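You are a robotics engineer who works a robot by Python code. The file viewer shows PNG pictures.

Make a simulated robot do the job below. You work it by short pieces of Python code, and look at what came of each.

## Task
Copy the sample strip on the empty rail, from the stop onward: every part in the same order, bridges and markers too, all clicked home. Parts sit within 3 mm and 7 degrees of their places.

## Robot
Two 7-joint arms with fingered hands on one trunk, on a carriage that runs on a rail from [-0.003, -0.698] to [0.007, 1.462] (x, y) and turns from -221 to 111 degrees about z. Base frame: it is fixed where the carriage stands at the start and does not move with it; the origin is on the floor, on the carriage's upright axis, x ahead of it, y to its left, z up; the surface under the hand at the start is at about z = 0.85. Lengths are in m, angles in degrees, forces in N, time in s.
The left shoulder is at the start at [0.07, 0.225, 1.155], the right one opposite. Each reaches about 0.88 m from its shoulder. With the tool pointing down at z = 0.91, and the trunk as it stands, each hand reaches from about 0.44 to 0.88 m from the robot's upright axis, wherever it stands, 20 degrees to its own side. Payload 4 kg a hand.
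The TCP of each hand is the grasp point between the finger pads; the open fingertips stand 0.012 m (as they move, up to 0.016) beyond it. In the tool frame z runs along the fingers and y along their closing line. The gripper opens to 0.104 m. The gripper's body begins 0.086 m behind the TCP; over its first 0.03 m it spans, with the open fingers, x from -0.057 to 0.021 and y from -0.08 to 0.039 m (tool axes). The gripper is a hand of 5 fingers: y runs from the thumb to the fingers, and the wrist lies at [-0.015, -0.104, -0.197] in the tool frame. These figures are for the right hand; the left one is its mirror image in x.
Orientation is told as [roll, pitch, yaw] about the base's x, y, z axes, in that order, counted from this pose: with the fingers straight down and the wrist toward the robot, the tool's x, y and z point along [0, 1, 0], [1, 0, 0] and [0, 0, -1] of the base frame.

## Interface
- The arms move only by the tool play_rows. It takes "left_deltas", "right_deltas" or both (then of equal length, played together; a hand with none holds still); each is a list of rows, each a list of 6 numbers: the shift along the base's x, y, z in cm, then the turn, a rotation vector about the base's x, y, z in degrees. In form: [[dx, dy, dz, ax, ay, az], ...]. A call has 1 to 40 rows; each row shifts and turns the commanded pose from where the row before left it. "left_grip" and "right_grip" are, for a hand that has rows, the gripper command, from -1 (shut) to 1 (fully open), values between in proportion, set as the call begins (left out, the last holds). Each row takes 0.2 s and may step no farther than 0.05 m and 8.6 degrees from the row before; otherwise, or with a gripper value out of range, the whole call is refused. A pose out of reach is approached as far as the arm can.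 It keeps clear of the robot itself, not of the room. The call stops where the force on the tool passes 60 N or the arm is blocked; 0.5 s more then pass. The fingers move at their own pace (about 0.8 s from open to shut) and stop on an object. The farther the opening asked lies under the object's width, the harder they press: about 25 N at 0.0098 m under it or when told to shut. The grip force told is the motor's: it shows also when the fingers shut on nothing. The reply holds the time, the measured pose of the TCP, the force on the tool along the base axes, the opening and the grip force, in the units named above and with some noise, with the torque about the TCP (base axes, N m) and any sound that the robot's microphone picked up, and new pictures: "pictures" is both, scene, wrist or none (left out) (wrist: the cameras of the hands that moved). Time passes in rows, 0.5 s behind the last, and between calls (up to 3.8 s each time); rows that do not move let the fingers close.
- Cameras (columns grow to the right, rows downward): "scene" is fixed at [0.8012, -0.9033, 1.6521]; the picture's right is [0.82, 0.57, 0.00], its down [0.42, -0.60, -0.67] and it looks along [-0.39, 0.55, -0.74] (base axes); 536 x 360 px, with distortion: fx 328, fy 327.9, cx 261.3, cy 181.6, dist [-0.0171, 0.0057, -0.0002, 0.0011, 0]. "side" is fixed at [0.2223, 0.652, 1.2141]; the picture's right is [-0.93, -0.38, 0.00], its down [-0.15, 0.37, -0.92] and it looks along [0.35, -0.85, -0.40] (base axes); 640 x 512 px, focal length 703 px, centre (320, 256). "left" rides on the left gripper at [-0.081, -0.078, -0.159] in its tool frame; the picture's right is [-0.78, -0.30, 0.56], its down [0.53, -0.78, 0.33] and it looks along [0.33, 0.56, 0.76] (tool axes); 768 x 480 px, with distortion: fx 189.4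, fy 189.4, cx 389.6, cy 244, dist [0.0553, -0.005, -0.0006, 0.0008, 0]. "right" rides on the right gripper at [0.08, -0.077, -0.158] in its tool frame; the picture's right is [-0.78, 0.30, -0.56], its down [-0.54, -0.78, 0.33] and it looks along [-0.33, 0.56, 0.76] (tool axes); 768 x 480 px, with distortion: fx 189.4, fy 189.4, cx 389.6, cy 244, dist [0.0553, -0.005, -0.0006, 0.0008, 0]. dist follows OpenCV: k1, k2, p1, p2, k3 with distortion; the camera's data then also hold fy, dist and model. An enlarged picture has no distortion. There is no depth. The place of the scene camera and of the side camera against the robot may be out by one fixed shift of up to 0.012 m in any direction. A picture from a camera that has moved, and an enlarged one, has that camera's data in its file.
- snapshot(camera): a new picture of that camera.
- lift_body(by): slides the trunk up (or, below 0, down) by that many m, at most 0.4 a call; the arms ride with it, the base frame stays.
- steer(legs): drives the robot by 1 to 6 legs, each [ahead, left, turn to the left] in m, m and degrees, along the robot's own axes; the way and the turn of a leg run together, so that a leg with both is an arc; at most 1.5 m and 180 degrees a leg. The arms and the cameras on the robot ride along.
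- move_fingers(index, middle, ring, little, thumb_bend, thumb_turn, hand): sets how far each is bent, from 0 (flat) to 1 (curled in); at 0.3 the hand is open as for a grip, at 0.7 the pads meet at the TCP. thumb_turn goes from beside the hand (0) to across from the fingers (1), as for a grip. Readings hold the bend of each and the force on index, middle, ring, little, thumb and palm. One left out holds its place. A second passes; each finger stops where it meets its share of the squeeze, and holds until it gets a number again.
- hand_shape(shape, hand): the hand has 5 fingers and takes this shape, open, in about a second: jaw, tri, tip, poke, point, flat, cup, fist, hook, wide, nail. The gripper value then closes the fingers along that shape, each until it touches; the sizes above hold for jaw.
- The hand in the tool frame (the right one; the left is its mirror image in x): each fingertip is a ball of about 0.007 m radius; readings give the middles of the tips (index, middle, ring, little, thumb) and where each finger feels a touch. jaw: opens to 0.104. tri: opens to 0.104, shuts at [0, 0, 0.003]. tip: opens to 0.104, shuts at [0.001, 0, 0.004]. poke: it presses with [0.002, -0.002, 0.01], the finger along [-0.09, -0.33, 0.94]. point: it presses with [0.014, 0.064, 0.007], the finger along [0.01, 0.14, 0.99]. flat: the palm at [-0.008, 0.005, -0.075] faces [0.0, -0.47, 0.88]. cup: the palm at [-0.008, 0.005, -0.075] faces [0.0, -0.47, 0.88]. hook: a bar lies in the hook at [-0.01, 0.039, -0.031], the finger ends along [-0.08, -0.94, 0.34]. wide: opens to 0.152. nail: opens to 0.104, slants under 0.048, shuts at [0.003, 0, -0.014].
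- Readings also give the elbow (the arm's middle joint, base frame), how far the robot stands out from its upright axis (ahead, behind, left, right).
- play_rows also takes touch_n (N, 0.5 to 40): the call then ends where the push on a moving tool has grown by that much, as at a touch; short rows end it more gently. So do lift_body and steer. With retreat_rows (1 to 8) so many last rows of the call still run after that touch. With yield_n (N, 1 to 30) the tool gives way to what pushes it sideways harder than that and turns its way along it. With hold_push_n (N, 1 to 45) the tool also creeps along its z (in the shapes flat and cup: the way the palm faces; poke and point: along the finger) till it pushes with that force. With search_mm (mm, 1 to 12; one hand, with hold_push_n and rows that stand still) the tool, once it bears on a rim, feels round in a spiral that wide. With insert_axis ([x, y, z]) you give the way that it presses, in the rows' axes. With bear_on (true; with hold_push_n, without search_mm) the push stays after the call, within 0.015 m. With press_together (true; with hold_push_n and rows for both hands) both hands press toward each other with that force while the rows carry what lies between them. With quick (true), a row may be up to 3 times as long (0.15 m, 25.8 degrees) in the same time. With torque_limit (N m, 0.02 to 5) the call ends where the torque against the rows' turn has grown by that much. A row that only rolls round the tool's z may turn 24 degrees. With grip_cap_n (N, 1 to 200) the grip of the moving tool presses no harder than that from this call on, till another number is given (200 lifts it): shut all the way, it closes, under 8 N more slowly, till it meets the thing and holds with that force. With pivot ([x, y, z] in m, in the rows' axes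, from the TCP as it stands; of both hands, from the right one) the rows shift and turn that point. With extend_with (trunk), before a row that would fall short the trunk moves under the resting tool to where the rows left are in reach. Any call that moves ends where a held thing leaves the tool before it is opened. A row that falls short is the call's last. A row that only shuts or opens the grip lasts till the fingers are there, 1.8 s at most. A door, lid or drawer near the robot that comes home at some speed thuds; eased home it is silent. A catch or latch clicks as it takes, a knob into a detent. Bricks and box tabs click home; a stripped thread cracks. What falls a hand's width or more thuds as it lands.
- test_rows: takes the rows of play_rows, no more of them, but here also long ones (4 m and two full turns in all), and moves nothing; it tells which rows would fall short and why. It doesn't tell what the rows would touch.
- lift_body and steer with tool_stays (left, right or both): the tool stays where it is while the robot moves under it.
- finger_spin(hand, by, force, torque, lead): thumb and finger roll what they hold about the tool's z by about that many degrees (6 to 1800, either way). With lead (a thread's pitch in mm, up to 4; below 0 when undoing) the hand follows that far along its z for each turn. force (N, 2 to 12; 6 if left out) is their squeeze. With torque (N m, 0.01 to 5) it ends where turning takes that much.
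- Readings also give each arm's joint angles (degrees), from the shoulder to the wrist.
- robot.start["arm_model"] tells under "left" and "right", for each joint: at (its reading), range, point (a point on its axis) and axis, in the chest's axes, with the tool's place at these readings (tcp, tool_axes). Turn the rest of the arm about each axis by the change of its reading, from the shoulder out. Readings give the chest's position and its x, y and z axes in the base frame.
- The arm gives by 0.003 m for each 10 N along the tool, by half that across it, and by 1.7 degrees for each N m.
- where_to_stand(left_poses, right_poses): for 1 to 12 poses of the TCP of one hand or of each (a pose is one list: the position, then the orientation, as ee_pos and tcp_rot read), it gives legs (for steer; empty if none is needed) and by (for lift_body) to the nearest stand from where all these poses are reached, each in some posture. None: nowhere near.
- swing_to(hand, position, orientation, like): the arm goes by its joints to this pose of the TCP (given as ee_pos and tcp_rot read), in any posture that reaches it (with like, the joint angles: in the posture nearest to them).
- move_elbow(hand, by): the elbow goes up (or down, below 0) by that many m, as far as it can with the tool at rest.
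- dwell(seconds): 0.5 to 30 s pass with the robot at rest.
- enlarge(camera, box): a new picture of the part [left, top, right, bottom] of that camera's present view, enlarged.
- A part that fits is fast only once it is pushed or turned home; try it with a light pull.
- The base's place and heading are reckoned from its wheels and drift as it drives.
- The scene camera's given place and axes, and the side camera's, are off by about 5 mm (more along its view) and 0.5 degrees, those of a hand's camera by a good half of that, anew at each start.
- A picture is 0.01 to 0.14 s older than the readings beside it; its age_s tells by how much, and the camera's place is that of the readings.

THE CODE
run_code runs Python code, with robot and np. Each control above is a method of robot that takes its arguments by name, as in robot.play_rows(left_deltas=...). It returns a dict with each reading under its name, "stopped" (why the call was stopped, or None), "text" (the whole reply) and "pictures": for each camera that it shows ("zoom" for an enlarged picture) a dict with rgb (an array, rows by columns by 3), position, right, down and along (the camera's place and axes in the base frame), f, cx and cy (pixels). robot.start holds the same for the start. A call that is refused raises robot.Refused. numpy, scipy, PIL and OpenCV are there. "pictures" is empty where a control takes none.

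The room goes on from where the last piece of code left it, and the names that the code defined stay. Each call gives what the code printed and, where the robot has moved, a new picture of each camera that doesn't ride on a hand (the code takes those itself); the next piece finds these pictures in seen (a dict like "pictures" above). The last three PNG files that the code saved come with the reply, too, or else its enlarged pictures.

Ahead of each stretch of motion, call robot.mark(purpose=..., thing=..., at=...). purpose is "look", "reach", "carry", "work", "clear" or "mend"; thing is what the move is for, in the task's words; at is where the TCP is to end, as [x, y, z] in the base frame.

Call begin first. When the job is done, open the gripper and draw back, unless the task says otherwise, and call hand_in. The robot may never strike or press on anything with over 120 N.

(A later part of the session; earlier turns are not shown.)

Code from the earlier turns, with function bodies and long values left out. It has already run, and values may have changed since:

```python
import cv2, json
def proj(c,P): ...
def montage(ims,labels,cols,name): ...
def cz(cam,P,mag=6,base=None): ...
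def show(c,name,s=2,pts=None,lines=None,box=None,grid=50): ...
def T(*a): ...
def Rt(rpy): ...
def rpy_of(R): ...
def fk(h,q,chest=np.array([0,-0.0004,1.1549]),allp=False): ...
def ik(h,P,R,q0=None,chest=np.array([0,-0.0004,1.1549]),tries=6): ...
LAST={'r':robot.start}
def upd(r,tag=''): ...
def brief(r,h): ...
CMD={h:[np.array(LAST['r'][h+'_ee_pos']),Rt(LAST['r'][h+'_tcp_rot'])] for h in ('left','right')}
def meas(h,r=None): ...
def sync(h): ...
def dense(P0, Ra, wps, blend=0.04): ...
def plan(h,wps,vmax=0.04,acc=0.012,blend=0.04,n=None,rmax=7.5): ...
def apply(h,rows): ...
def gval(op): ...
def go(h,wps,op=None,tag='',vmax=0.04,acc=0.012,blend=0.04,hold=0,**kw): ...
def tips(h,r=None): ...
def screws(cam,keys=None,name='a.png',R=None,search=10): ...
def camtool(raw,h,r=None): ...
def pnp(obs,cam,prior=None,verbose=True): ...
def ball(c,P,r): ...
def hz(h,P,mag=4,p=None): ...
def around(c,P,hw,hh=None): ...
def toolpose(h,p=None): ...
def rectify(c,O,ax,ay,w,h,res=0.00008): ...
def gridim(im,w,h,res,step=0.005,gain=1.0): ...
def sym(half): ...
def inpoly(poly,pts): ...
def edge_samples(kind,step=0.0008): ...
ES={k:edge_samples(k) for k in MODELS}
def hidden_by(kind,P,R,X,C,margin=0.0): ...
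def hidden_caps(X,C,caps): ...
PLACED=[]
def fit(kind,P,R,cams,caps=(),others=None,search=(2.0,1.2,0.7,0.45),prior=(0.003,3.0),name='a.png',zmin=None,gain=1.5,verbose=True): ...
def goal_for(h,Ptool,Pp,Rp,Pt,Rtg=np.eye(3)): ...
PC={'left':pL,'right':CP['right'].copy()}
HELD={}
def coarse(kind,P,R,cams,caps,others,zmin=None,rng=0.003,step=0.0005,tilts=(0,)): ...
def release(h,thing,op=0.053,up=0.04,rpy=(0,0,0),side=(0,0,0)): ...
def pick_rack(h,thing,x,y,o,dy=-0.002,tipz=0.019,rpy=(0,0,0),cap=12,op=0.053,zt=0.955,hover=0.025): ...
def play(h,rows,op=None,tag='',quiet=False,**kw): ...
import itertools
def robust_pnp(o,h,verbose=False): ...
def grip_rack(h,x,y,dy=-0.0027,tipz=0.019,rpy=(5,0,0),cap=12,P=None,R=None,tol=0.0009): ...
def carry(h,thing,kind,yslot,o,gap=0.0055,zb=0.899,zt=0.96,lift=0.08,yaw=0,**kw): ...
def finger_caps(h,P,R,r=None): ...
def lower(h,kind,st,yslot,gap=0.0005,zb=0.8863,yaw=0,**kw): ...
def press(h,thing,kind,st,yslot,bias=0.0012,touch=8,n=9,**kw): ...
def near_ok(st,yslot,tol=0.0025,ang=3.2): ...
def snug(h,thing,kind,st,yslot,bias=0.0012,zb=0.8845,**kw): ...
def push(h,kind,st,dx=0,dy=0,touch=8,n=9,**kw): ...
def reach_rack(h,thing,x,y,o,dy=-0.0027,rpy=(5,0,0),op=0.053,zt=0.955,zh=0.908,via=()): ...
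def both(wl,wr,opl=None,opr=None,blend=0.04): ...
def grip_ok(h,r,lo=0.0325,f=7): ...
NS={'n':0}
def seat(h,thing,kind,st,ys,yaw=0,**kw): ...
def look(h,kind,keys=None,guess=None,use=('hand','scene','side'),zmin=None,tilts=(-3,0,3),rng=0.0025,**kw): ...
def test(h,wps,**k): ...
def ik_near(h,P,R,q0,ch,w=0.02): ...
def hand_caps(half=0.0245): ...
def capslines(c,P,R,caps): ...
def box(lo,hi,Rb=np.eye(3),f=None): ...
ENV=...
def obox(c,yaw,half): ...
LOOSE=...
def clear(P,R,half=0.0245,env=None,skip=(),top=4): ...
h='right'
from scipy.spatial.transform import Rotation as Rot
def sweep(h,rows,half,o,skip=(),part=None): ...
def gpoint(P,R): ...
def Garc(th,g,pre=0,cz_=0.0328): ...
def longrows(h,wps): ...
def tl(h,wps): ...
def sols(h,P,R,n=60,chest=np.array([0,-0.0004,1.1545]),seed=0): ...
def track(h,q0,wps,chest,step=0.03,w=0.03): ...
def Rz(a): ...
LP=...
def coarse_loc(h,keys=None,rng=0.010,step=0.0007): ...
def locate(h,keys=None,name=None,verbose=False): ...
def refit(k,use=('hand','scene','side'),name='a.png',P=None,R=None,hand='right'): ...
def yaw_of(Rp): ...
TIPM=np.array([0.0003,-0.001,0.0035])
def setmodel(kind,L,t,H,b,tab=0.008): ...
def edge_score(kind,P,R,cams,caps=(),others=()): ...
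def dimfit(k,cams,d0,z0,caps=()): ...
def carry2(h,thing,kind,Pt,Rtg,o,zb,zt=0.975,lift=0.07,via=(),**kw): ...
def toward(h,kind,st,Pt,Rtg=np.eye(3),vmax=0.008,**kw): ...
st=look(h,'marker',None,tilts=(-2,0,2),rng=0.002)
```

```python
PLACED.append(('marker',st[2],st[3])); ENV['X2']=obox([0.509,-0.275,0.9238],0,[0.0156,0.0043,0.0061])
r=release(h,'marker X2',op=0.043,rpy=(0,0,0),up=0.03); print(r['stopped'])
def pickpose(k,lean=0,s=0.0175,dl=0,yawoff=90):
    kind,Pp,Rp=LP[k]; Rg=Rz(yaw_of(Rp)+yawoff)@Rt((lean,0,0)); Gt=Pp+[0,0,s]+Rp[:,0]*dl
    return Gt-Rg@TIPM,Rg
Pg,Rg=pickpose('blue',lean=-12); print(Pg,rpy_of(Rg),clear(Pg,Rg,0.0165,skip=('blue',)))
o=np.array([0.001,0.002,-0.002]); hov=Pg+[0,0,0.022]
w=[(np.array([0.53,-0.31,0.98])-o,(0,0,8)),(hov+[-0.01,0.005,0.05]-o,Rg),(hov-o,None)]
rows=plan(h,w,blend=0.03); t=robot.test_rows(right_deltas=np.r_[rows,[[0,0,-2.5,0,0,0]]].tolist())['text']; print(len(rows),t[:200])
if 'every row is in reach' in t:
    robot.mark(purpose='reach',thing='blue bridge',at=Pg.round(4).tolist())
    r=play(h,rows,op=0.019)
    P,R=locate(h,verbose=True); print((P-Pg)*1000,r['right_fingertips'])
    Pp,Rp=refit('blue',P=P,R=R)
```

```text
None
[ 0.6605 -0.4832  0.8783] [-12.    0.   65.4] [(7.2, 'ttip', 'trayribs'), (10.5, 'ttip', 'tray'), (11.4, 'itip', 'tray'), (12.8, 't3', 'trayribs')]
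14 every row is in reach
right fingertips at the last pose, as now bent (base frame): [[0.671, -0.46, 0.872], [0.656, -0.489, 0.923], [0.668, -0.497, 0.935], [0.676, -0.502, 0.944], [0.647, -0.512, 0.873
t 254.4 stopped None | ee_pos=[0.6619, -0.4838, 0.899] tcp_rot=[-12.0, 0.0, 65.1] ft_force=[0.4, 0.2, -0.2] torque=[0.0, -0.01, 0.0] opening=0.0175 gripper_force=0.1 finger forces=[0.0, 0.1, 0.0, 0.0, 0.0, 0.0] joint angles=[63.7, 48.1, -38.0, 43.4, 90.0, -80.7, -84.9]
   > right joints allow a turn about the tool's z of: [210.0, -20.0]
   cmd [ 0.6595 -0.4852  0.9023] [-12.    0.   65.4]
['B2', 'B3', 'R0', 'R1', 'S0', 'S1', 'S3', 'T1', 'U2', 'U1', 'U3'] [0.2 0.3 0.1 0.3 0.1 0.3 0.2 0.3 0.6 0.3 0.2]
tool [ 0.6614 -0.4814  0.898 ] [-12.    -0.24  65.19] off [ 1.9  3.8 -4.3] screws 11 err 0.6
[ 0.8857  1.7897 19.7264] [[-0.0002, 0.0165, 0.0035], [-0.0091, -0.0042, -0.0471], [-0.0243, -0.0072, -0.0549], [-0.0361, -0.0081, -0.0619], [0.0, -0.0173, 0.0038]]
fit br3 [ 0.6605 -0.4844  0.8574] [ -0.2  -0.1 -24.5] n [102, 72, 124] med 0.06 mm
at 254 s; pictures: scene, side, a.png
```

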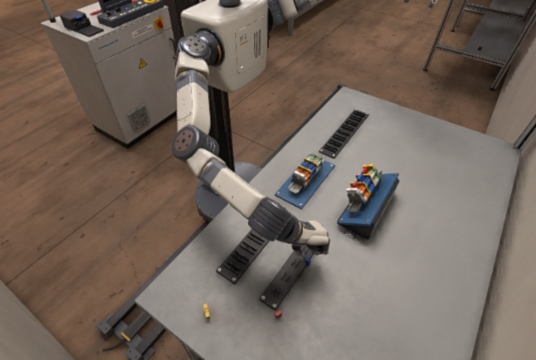

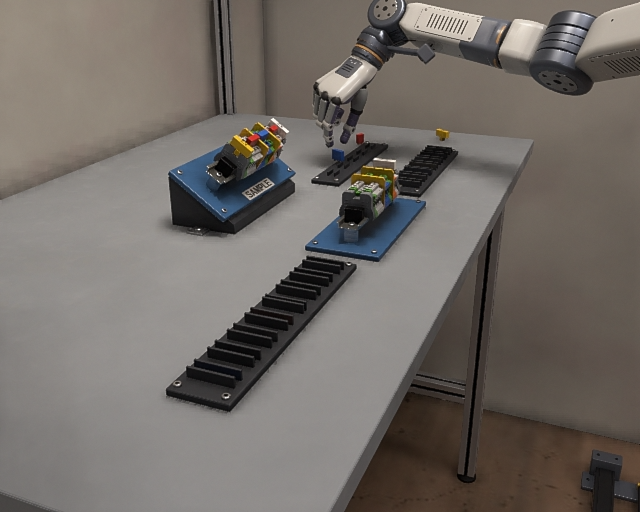

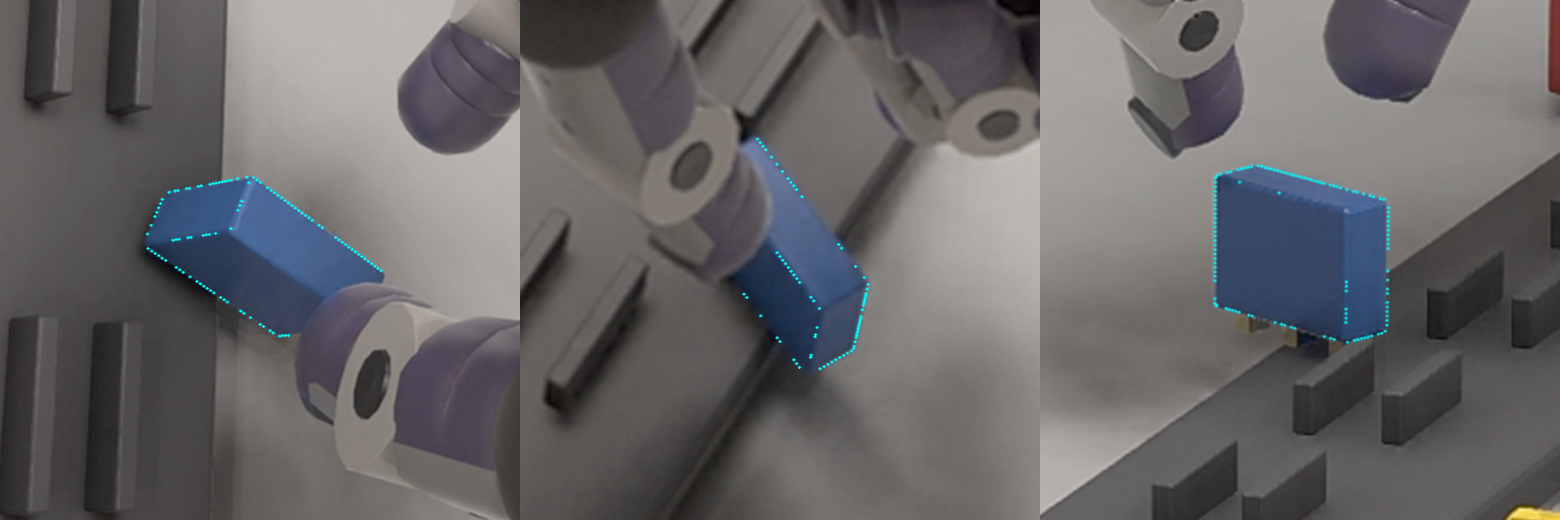

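```python
TIPM=np.array([0.0,-0.0003,0.0036])
def descend_pinch(h,k,Pg,Rg,P,R,cap=11,tol=(0.0012,0.0009,0.001)):
    g=CMD[h][0]+Pg-P; dR=Rg@R.T
    r=go(h,[(np.r_[g[:2],0.35*g[2]+0.65*CMD[h][0][2]],dR@CMD[h][1]),(g,None)],vmax=0.012,acc=0.005,blend=0.01,quiet=True)
    if r['stopped']: brief(r,h); return None
    P,R=locate(h); e=R.T@(P-Pg); print('err in tool axes',(e*1000).round(1),rpy_of(R).round(1))
    if not NS['n'] or np.abs(e).max()>0.003: print('not closing'); return None
    if (np.abs(e)>tol).any():
        d=-R@(e*(np.abs(e)>np.array(tol)*0.5)); r=play(h,[np.r_[d*100,0,0,0]],quiet=True); P,R=locate(h); e=R.T@(P-Pg); print('after nudge',(e*1000).round(1))
        if (np.abs(e)>np.array(tol)+0.0004).any(): print('not closing'); return None
    r=play(h,np.zeros((1,6)),op=0,grip_cap_n=cap); print(r[h+'_fingertips'],r.get(h+'_touch'))
    HELD[h]=(R.T@(LP[k][1]-P),R.T@LP[k][2]); return r
Pg,Rg=pickpose('blue',lean=-12,s=0.0172)
r=descend_pinch(h,'blue',Pg,Rg,P,R)
if r: st=look(h,'br3',None,tilts=(-4,-2,0,2,4),rng=0.0015)
```

```text
tool [ 0.6589 -0.4851  0.8787] [-11.78   0.22  65.7 ] off [ 0.9  2.5 -3.7] screws 10 err 0.4
err in tool axes [ 0.3 -1.6 -0.6] [-11.8   0.2  65.7]
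tool [ 0.6594 -0.4836  0.8777] [-11.79   0.24  65.73] off [ 0.6  2.7 -4. ] screws 9 err 0.5
after nudge [0.6 0.  0.2]
t 257.7 stopped None | ee_pos=[0.6589, -0.486, 0.878] tcp_rot=[-11.8, 0.3, 65.7] ft_force=[-0.6, -0.8, -0.4] torque=[-0.04, 0.02, 0.01] opening=0.0018 gripper_force=11.3 finger forces=[11.5, 0.0, 0.1, 0.0, 11.5, 0.1] joint angles=[62.4, 47.3, -37.9, 41.5, 89.9, -79.9, -87.3]
   > right joints allow a turn about the tool's z of: [210.0, -20.0]
   cmd [ 0.6588 -0.4863  0.8817] [-12.    0.2  65.7]
[[0.0008, 0.0084, 0.0039], [-0.009, -0.0039, -0.0539], [-0.0247, -0.0078, -0.0601], [-0.0364, -0.0071, -0.067], [-0.0013, -0.0084, 0.0033]] [[0.0005, 0.0036, 0.0036], None, None, None, [-0.0001, -0.0038, 0.0024]]
tool [ 0.6596 -0.4836  0.8779] [-11.82   0.21  65.69] off [ 0.8  2.6 -3.9] screws 9 err 0.4
fit br3 [ 0.659  -0.4875  0.8582] [ -6.7   0.  -23.6] n [27, 10, 34] med 0.04 mm
in hand [ 3.  -3.7 19.5]
at 258 s; pictures: scene, side, a.png
```

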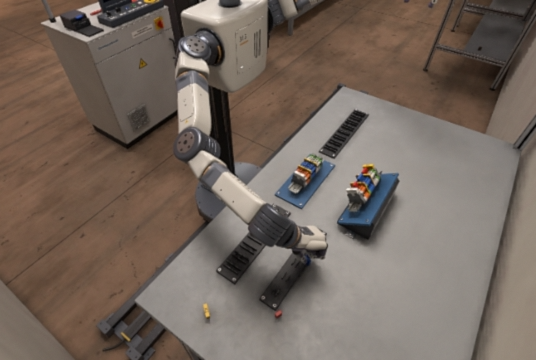

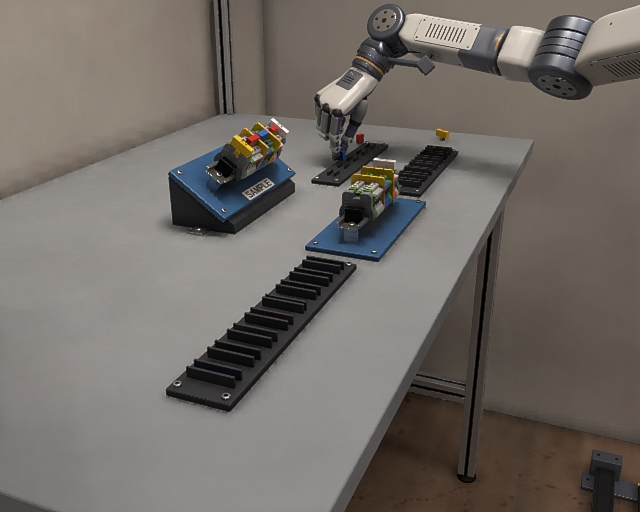

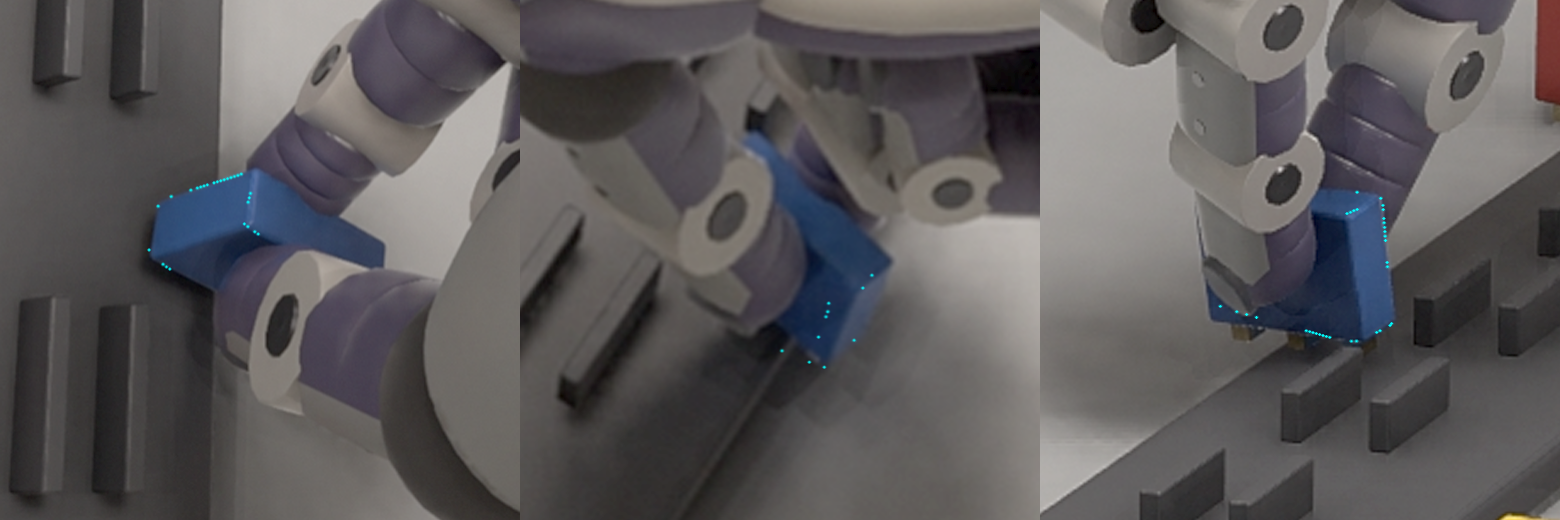

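```python
def tight_caps(h,P,R,r=None):
    t=np.array((r or LAST['r'])[h+'_fingertips']); half=(t[0,1]-t[4,1])/2; m=np.array([1 if h=='right' else -1,1,1])
    return [(R@(a*m)+P,R@(b*m)+P,rad+0.0003) for n,a,b,rad in hand_caps(half) if n not in('flange','cam')]
def wide(kind,P0,R0_,cams,caps,others,rx=(-15,-10,-5,0,5,10,15),ry=(0,),rz=(0,),rng=0.002,step=0.0005,piv=0.017):
    S,D=ES[kind]; G=[]; res=[]
    for c in cams:
        ppm=c['f']/((P0-c['position'])@c['along'])/1000
        im=cv2.GaussianBlur(np.sqrt(c['rgb'].astype(np.float32)+4),(0,0),max(0.25*ppm,0.8)); G.append((cv2.Sobel(im,-1,1,0)/8*ppm,cv2.Sobel(im,-1,0,1)/8*ppm))
    g=np.arange(-rng,rng+1e-9,step); T_=np.array(np.meshgrid(g,g,g)).reshape(3,-1).T; c0=np.array([0,0,piv])
    for a in itertools.product(rx,ry,rz):
        Rn=R0_@Rot.from_euler('xyz',a,degrees=True).as_matrix(); Pc=P0+R0_@c0-Rn@c0; X=S@Rn.T+Pc; Dw=D@Rn.T; sc_=np.zeros(len(T_))
        for c,(gx,gy) in zip(cams,G):
            ok=~hidden_by(kind,Pc,Rn,X,c['position'])&~hidden_caps(X,c['position'],caps)
            for k_,oP,oR in others:
                if np.linalg.norm(oP-Pc)<0.07: ok&=~hidden_by(k_,oP,oR,X,c['position'])
            if ok.sum()<5: continue
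            u=proj(c,X[ok]); tn=proj(c,X[ok]+Dw[ok]*1e-4)-u; n=np.c_[-tn[:,1],tn[:,0]]/np.linalg.norm(tn,axis=1)[:,None]
            du=proj(c,X[ok].mean(0)+T_)-proj(c,X[ok].mean(0)); q=(u[None]+du[:,None]).astype(np.float32)
            a_=cv2.remap(gx,q[...,0],q[...,1],cv2.INTER_LINEAR); b_=cv2.remap(gy,q[...,0],q[...,1],cv2.INTER_LINEAR)
            gn=np.linalg.norm(a_*n[None,:,0,None]+b_*n[None,:,1,None],axis=2); gt=np.linalg.norm(a_*n[None,:,1,None]-b_*n[None,:,0,None],axis=2)
            sc_+=np.tanh(np.maximum(gn-gt,0)/1.2).sum(1)
        j=sc_.argmax(); res.append((sc_[j],a,Pc+T_[j],Rn))
    res.sort(key=lambda x:-x[0]); return res[0][2],res[0][3]
def look2(h,kind,guess=None,use=('hand','scene','side'),rx=(-3,0,3),ry=(0,),rz=(0,),rng=0.0015,name='a.png',extra=(),prior=(0.003,4.0)):
    oh='left' if h=='right' else 'right'; caps=[]
    if 'other' in use: Po,Ro=locate(oh); caps+=tight_caps(oh,Po,Ro)
    P,R=locate(h); caps+=tight_caps(h,P,R)
    if guess is None: a,b=HELD[h]; guess=(P+R@a,R@b)
    Q=guess[0]+guess[1]@[0,0,0.01]
    cams=[hz(h,Q,6,PC[h]) if u=='hand' else hz(oh,Q,6,PC[oh]) if u=='other' else cz(u,Q) for u in use]
    g=wide(kind,np.array(guess[0]),guess[1],cams,caps,PLACED+list(extra),rx,ry,rz,rng)
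    Pp,Rp=fit(kind,g[0],g[1],cams,caps,search=(0.8,0.6,0.45,0.4),name=name,prior=prior); HELD[h]=(R.T@(Pp-P),R.T@Rp); print('in hand',(HELD[h][0]*1000).round(1))
    if name:
        out=[]
        for c in cams:
            ppm=c['f']/((Pp-c['position'])@c['along'])/1000; hw=24*ppm; bx=around(c,Pp+Rp@[0,0,0.008],hw); s_=260/hw
            o_=show(c,None,s=s_,box=bx); o_=(255*(o_/255.)**(1/1.6)).astype(np.uint8); X=ES[kind][0]@Rp.T+Pp; ok=~hidden_by(kind,Pp,Rp,X,c['position'])
            for p in ((proj(c,X[ok])-bx[:2])*s_)[::2]: cv2.circle(o_,(int(p[0]*16),int(p[1]*16)),14,(0,255,255),-1,cv2.LINE_AA,4)
            out.append(cv2.resize(o_,(520,520)))
        montage(out,['']*len(out),3 if len(out)!=4 else 2,name)
    return P,R,Pp,Rp
st=look2(h,'br3',guess=LP['blue'][1:],rx=(-15,-12,-9,-6,-3),ry=(-4,0,4),rz=(-8,-4,0,4,8))
```

```text
tool [ 0.6596 -0.4836  0.8779] [-11.82   0.22  65.69] off [ 0.8  2.6 -3.9] screws 9 err 0.4
fit br3 [ 0.6587 -0.4864  0.8581] [ -8.6   3.6 -14.4] n [67, 44, 87] med 0.06 mm
in hand [ 3.7 -2.8 19.4]
at 258 s; pictures: a.png
```

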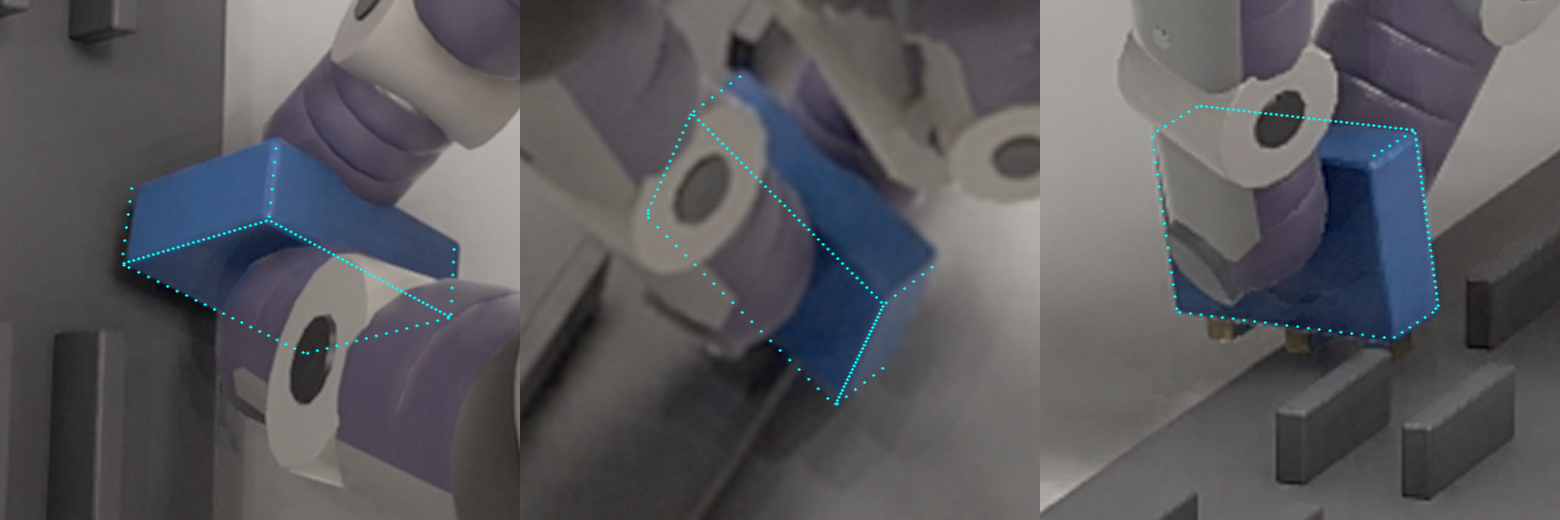

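```python
del LOOSE['blue']; BL=LP.pop('blue')
def carry3(h,thing,kind,Pt,Rtg,o,zb,zt=0.985,lift=0.07,via=(),**kw):
    a,b=HELD[h]; Rg=Rtg@b.T; hov=np.r_[Pt[:2],zb]-Rg@a; print('hand there',hov,rpy_of(Rg).round(1))
    rows=plan(h,[(CMD[h][0]+[0,0,lift],None)]+list(via)+[(np.r_[hov[:2],zt]-o,Rg),(hov-o,None)],blend=0.03)
    t=robot.test_rows(**{h+'_deltas':np.r_[rows,[[0,0,-2.2,0,0,0]]].tolist()})['text']
    if 'every row is in reach' not in t: print(t); return None
    robot.mark(purpose='carry',thing=thing,at=(np.array(Pt)-Rg@a).round(4).tolist())
    r=play(h,rows)
    if r['stopped']: return None
    print(r[h+'_fingertips'],r.get(h+'_touch'))
    return look2(h,kind,**kw)
ysb=[p[1][1] for p in PLACED]; print(np.round(ysb,4),[round(p[1][0],4) for p in PLACED])
TB=np.array([0.5091,-0.2188,0.9113])
st=carry3(h,'blue bridge','br3',TB,Rz(-90),np.array([0.0005,0.002,-0.002]),zb=0.931,lift=0.06,rx=(-6,-3,0,3,6),ry=(-4,0,4),rz=(-8,-4,0,4,8))
```

```text
[-0.1624 -0.1715 -0.1804 -0.1896 -0.198  -0.2035 -0.2101 -0.2187 -0.2275 -0.2363 -0.2422 -0.2483 -0.2572 -0.2661 -0.2753 -0.275 ] [np.float64(0.5091), np.float64(0.5091), np.float64(0.509), np.float64(0.5091), np.float64(0.5091), np.float64(0.5091), np.float64(0.5091), np.float64(0.5094), np.float64(0.5092), np.float64(0.5092), np.float64(0.5092), np.float64(0.509), np.float64(0.5091), np.float64(0.5091), np.float64(0.5091), np.float64(0.509)]
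hand there [ 0.509  -0.2177  0.9509] [-13.9  -8.9 -10. ]
t 261.4 stopped None | ee_pos=[0.5067, -0.2192, 0.9519] tcp_rot=[-13.6, -8.8, -9.8] ft_force=[0.4, 0.0, -0.3] torque=[-0.04, 0.01, 0.0] opening=0.0019 gripper_force=10.9 finger forces=[11.2, 0.0, 0.0, 0.0, 11.3, 0.1] joint angles=[52.6, 42.8, -52.8, 129.6, 22.4, -112.2, 59.3]
   > right joints allow a turn about the tool's z of: [80.0, -250.0]
   cmd [ 0.5085 -0.2197  0.9529] [-13.9  -8.9 -10. ]
[[0.0008, 0.0084, 0.0039], [-0.0082, -0.0029, -0.0578], [-0.0254, -0.0058, -0.0648], [-0.0368, -0.0053, -0.0711], [-0.0003, -0.0096, 0.0032]] [[0.0012, 0.0027, 0.0049], None, None, None, [0.0004, -0.0055, 0.0032]]
tool [ 0.5071 -0.217   0.9504] [-13.61  -8.92  -9.81] off [-1.3  2.8 -2.6] screws 8 err 0.2
fit br3 [ 0.5072 -0.2192  0.9302] [  2.2  -2.5 -97.8] n [71, 50, 73] med 0.05 mm
in hand [ 2.6 -2.7 19.9]
at 261 s; pictures: scene, side, a.png
```

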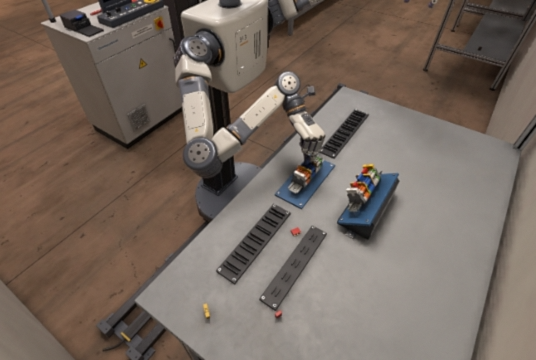

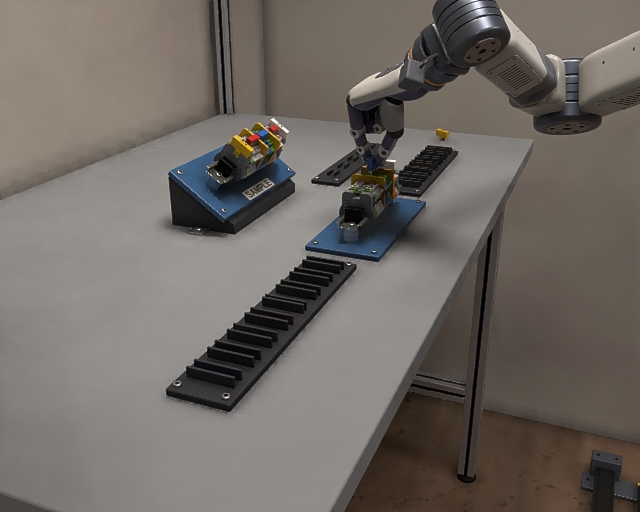

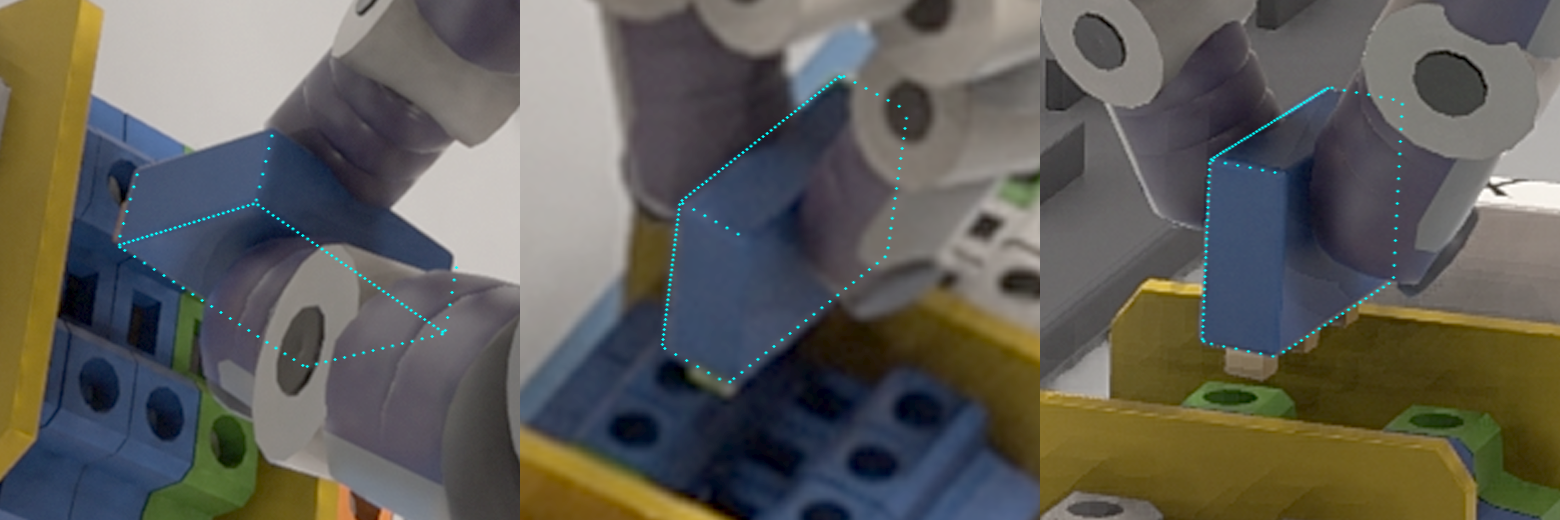

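```python
def toward2(h,kind,st,Pt,Rtg,vmax=0.008,**kw):
    P,R,Pp,Rp=st; g=goal_for(h,P,Pp,Rp,Pt,Rtg); print('hand to',rpy_of(g[1]).round(1))
    r=go(h,[((CMD[h][0]*[0.2,.2,.6]+g[0]*[0.8,.8,.4]),g[1]),g],vmax=vmax,acc=0.004,blend=0.005,quiet=True)
    print('F',r[h+'_ft_force'],r['stopped'],'snap' in r['text'],r[h+'_joint angles'])
    return look2(h,kind,**kw)
robot.mark(purpose='work',thing='blue bridge',at=[0.509,-0.218,0.9315])
P,R,Pp,Rp=st; g=goal_for(h,P,Pp,Rp,[0.5091,-0.2192,0.9235],Rz(-90))
r=go(h,[g],vmax=0.02,acc=0.006)
st=look2(h,'br3',rz=(-3,0,3))
```

```text
t 262.6 stopped None | ee_pos=[0.5109, -0.2209, 0.9446] tcp_rot=[-11.4, -6.8, -2.5] ft_force=[-0.2, -0.1, 1.0] torque=[-0.02, 0.02, 0.04] opening=0.0019 gripper_force=11.1 finger forces=[11.3, 0.0, 0.1, 0.1, 11.2, 0.1] joint angles=[51.0, 47.5, -50.7, 129.6, 28.7, -102.3, 55.1]
   > right joints allow a turn about the tool's z of: [20.0, -240.0]
   cmd [ 0.5108 -0.2207  0.9463] [-11.5  -6.6  -2.6]
tool [ 0.5106 -0.219   0.944 ] [-11.39  -6.74  -2.52] off [-0.2  1.6 -2.3] screws 9 err 0.2
fit br3 [ 0.5107 -0.2207  0.9232] [  0.4   0.  -89.7] n [65, 64, 103] med 0.06 mm
in hand [ 2.4 -2.3 20.6]
at 263 s; pictures: scene, side, a.png
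```

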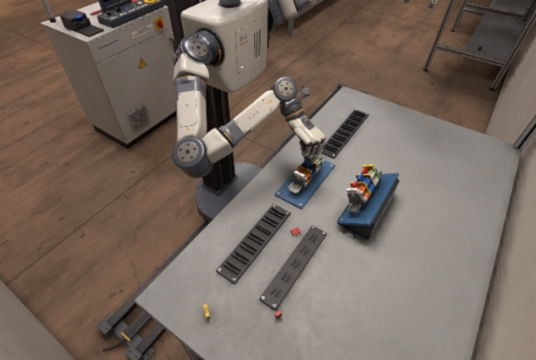

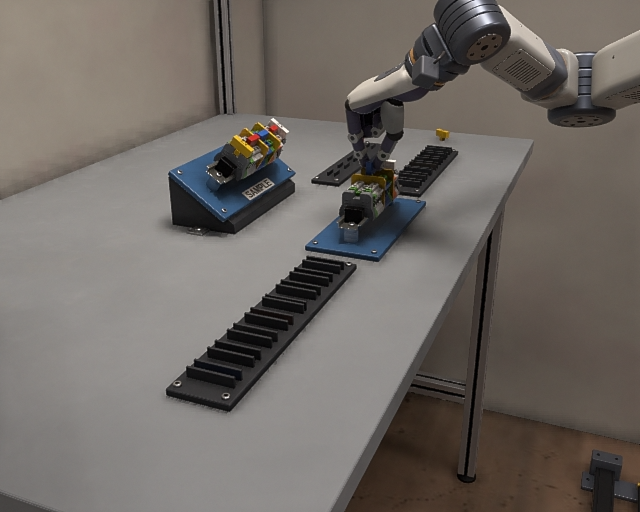

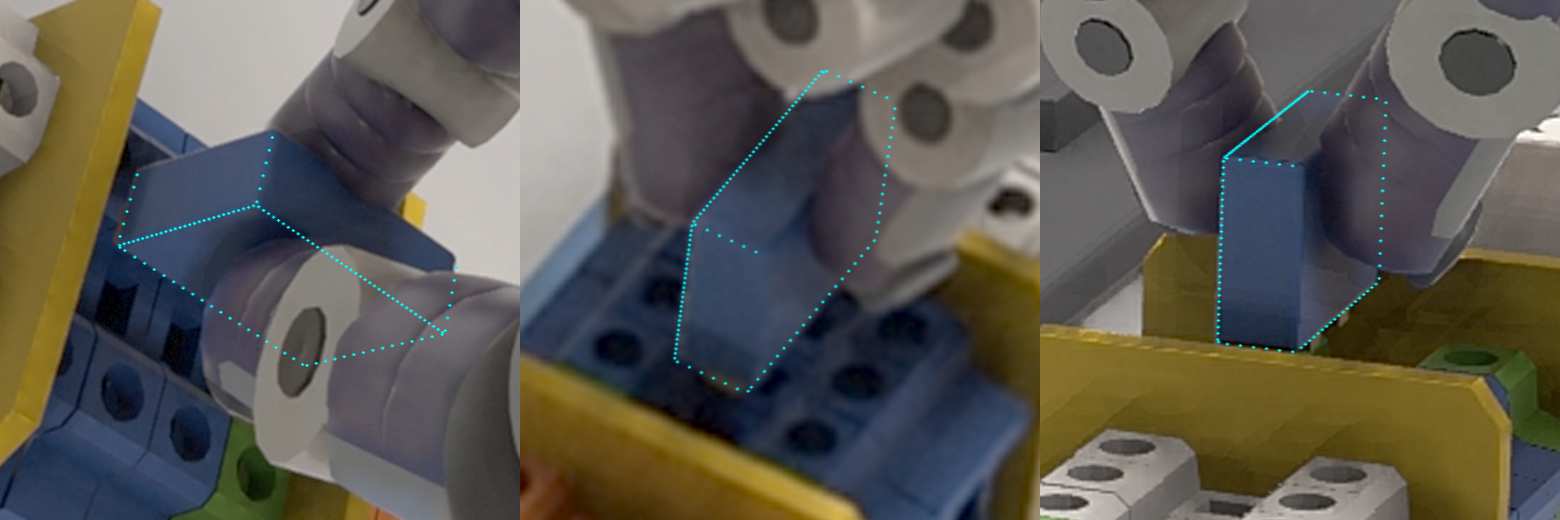

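```python
st=toward2(h,'br3',st,[0.5092,-0.2189,0.9166],st[3],rx=(-2,0,2))
```

```text
hand to [-11.5  -6.6  -2.6]
F [-0.2, 0.1, -0.9] None False [50.1, 47.5, -51.3, 129.7, 27.6, -101.9, 55.6]
tool [ 0.5087 -0.2175  0.9362] [-11.35  -6.7   -2.59] off [-0.7  1.4 -3.5] screws 9 err 0.3
fit br3 [ 0.5087 -0.2191  0.9157] [  0.7   0.4 -90.3] n [30, 78, 46] med 0.04 mm
in hand [ 2.4 -2.3 20.3]
at 264 s; pictures: scene, side, a.png
```

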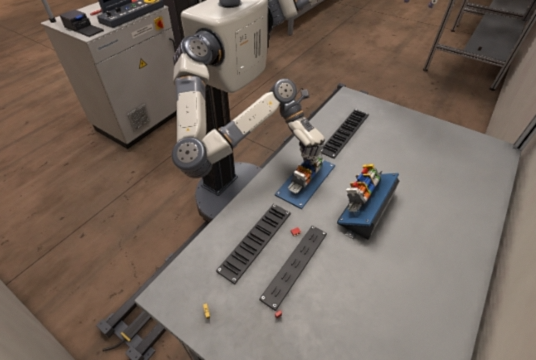

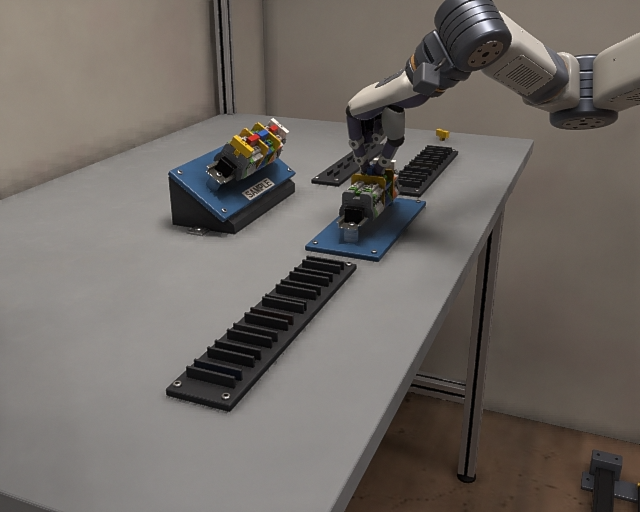

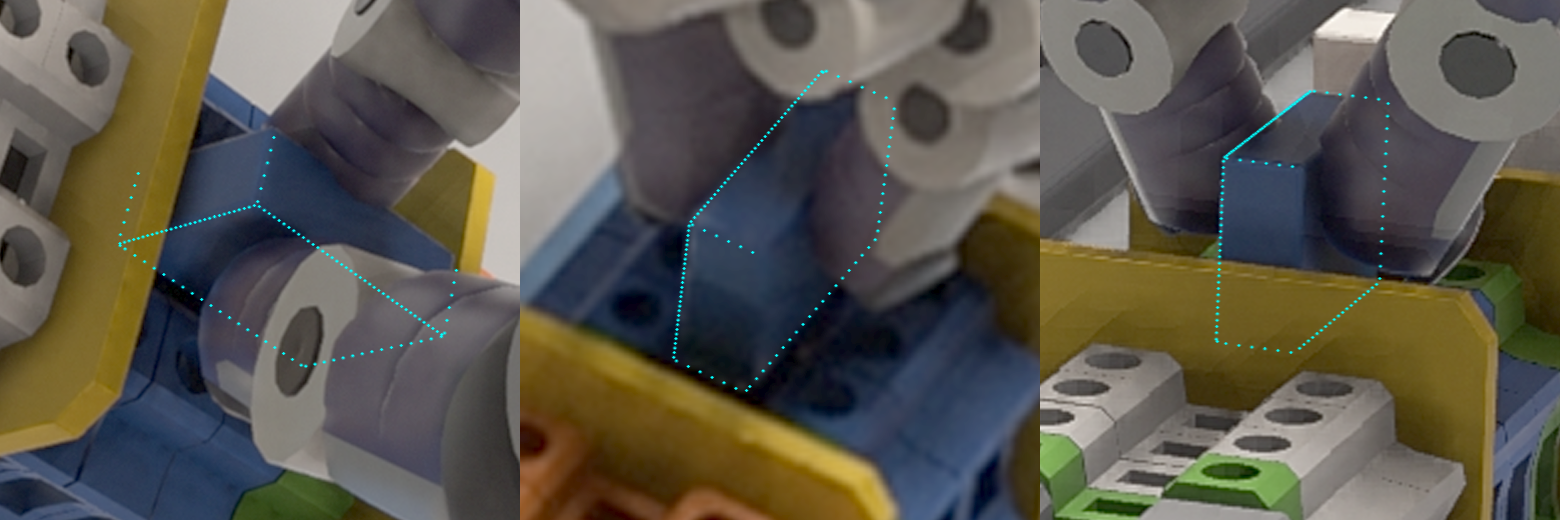

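```python
r=play(h,[[0.05,0.035,-0.06,0,0,0]]+[[0,0,-0.14,0,0,0]]*8,touch_n=8)
print(r.get('right_touch'))
st=look2(h,'br3',rx=(-3,0,3),rng=0.002)
```

```text
t 265.9 stopped stopped in row 8 (right hand): the force on the tool changed by as much as was asked; the commanded pose now lies on the row's line, as far along as the tool got | ee_pos=[0.5083, -0.2197, 0.9337] tcp_rot=[-11.4, -6.7, -2.5] ft_force=[0.2, 0.8, 0.6] torque=[0.0, 0.0, -0.01] opening=0.002 gripper_force=10.6 finger forces=[11.6, 0.1, 0.0, 0.1, 12.2, 0.0] joint angles=[49.5, 47.5, -51.5, 129.5, 27.0, -101.4, 55.6]
   > right joints allow a turn about the tool's z of: [20.0, -240.0]
   > stopped in row 8 (right hand): the force on the tool changed by as much as was asked; the commanded pose now lies on the row's line, as far along as the tool got
   cmd [ 0.5098 -0.2185  0.9356] [-11.5  -6.6  -2.6]
[[0.0009, 0.0038, 0.0038], None, None, None, [0.0006, -0.0054, 0.0026]]
tool [ 0.5092 -0.2174  0.9323] [-11.35  -6.69  -2.6 ] off [-0.6  1.1 -3.3] screws 9 err 0.6
fit br3 [ 0.5092 -0.2186  0.9122] [  0.2   0.8 -90.3] n [22, 78, 42] med 0.05 mm
in hand [ 2.7 -2.3 19.8]
at 266 s; pictures: scene, side, a.png
```

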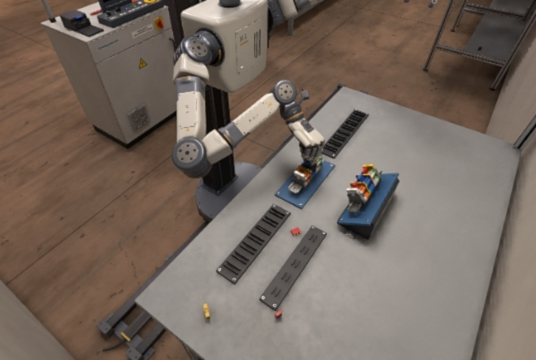

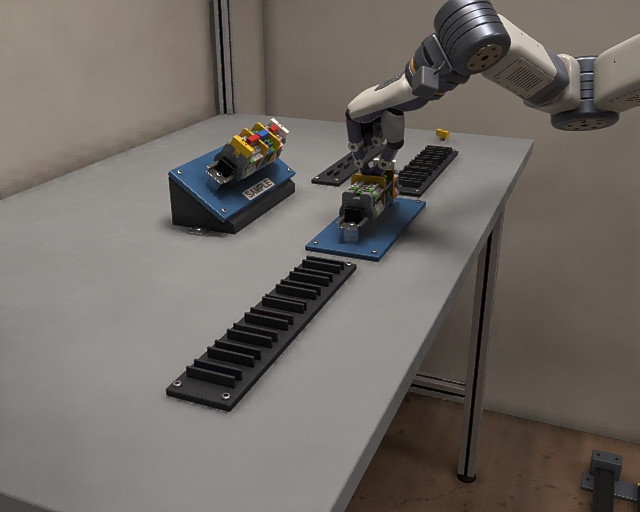

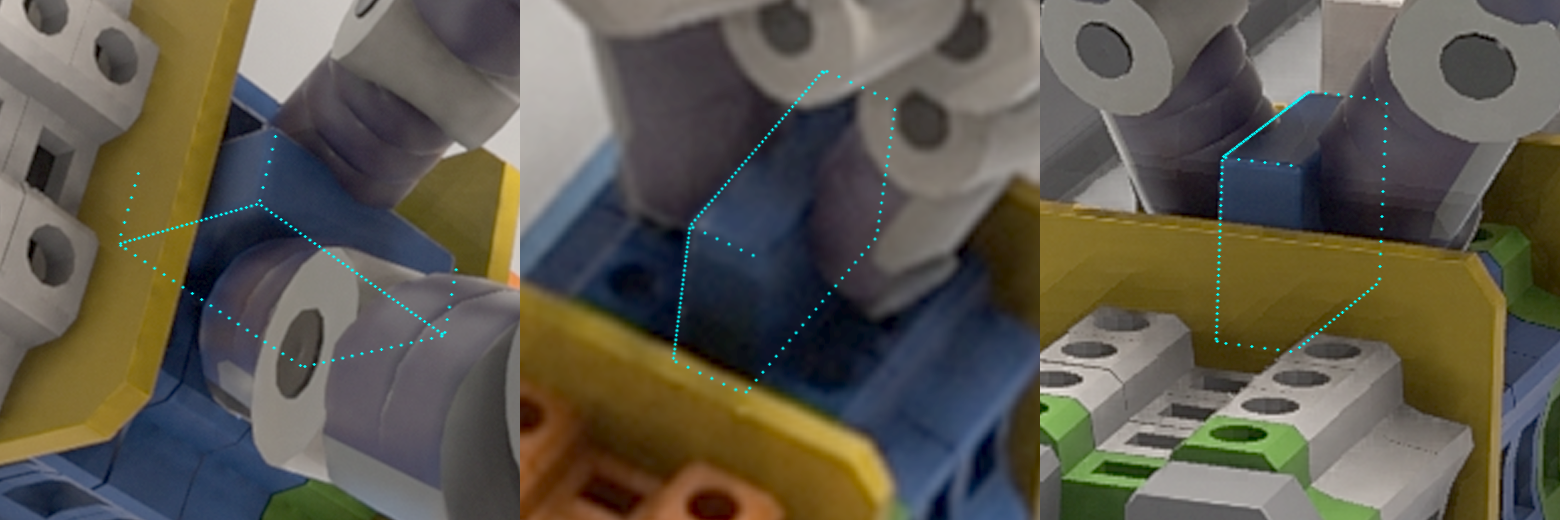

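```python
r=play(h,[[0,0,-0.12,0,0,0]]*7,touch_n=14)
print(r.get('right_touch'),r['right_fingertips'])
st=look2(h,'br3',rx=(-3,0,3),rng=0.002)
```

```text
t 268.1 stopped stopped in row 7 (right hand): the force on the tool changed by as much as was asked; the commanded pose now lies on the row's line, as far along as the tool got | ee_pos=[0.5087, -0.2193, 0.9337] tcp_rot=[-11.4, -6.8, -2.5] ft_force=[0.0, -0.3, 2.4] torque=[0.0, 0.05, 0.04] opening=0.0029 gripper_force=10.9 finger forces=[11.1, 0.0, 0.0, 0.1, 14.2, 0.0] joint angles=[49.4, 47.4, -51.4, 129.5, 26.7, -101.3, 55.6]
   > right joints allow a turn about the tool's z of: [20.0, -240.0]
   > stopped in row 7 (right hand): the force on the tool changed by as much as was asked; the commanded pose now lies on the row's line, as far along as the tool got
   cmd [ 0.5098 -0.2185  0.9356] [-11.5  -6.6  -2.6]
[[0.0007, 0.0034, 0.0043], None, None, None, [0.0005, -0.0059, 0.0048]] [[0.0008, 0.0084, 0.0039], [-0.0082, -0.0029, -0.0578], [-0.0249, -0.0043, -0.0657], [-0.0368, -0.0053, -0.0711], [0.0001, -0.0087, 0.0021]]
tool [ 0.5096 -0.2171  0.9322] [-11.32  -6.87  -2.66] off [-0.3  1.4 -3.3] screws 8 err 0.2
fit br3 [ 0.509  -0.2182  0.9121] [ -1.6   1.  -91.6] n [30, 61, 50] med 0.06 mm
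in hand [ 2.8 -2.9 19.8]
at 268 s; pictures: scene, side, a.png
```

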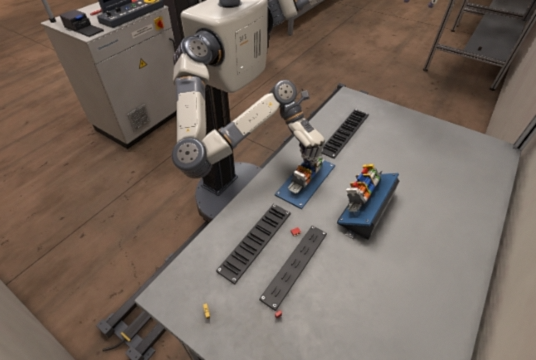

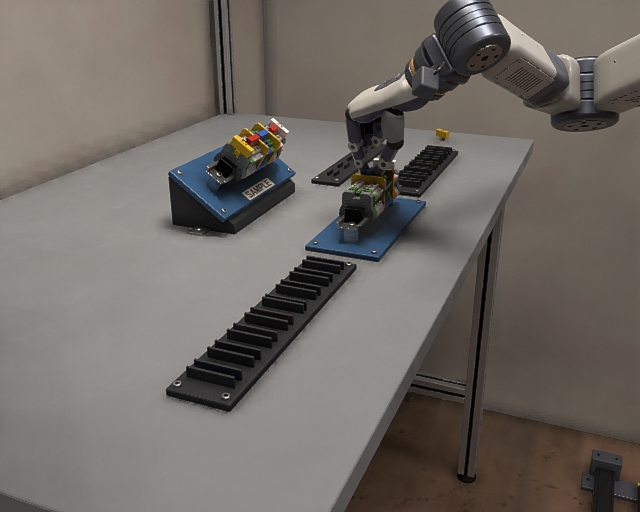

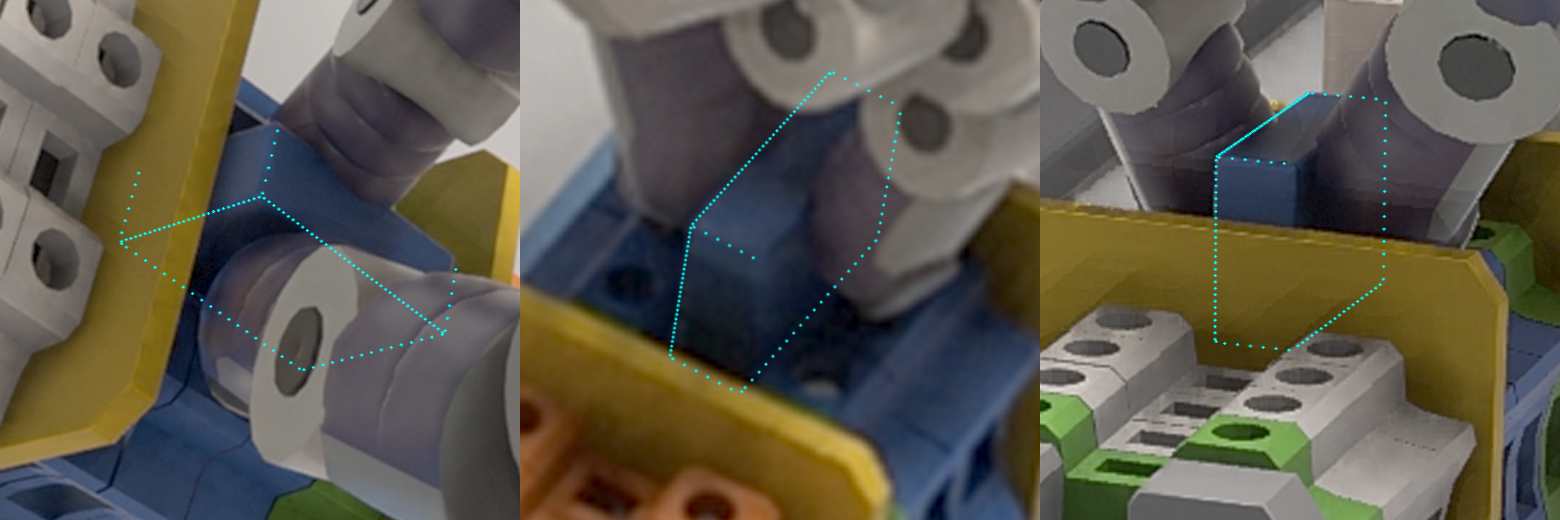

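```python
P,R,Pp,Rp=st
Rg=Rt((-8,0,0)); Gt=np.array([0.5092,-0.2186,0.932+0.0105]); Pg=Gt-Rg@np.array([0,-0.0004,0.0038])
robot.mark(purpose='work',thing='blue bridge',at=(Pg-[0,0,0.005]).round(4).tolist())
g=CMD[h][0]+Pg-P
rows=np.r_[np.zeros((1,6)),plan(h,[(CMD[h][0]+[0,0,0.004],None),(g,Rg@R.T@CMD[h][1])],vmax=0.02,acc=0.006,blend=0.004)]
r=play(h,rows,op=0.016)
st=look2(h,'br3',guess=(TB,Rz(-90)),rx=(-6,-3,0,3,6),rz=(-3,0,3))
P,R=st[:2]; print((P-Pg)*1000)
```

```text
t 270.0 stopped None | ee_pos=[0.5088, -0.2191, 0.9453] tcp_rot=[-8.2, 0.2, 0.2] ft_force=[0.3, -0.1, 0.6] torque=[-0.01, 0.01, 0.01] opening=0.0167 gripper_force=0.0 finger forces=[0.0, 0.0, 0.1, 0.1, 0.0, 0.1] joint angles=[51.4, 47.7, -46.5, 126.0, 39.0, -101.0, 51.0]
   > right joints allow a turn about the tool's z of: [120.0, -230.0]
   cmd [ 0.5099 -0.2195  0.9496] [-8.2  0.2  0.1]
tool [ 0.5093 -0.2183  0.9448] [-8.07  0.15  0.16] off [-0.5  1.2 -4.8] screws 8 err 0.2
fit br3 [ 0.5102 -0.2185  0.9115] [  3.4  -0.8 -91.6] n [55, 66, 66] med 0.04 mm
in hand [ 4.5  0.9 33. ]
[-0.2925 -0.1882 -1.4663]
at 270 s; pictures: scene, side, a.png
```

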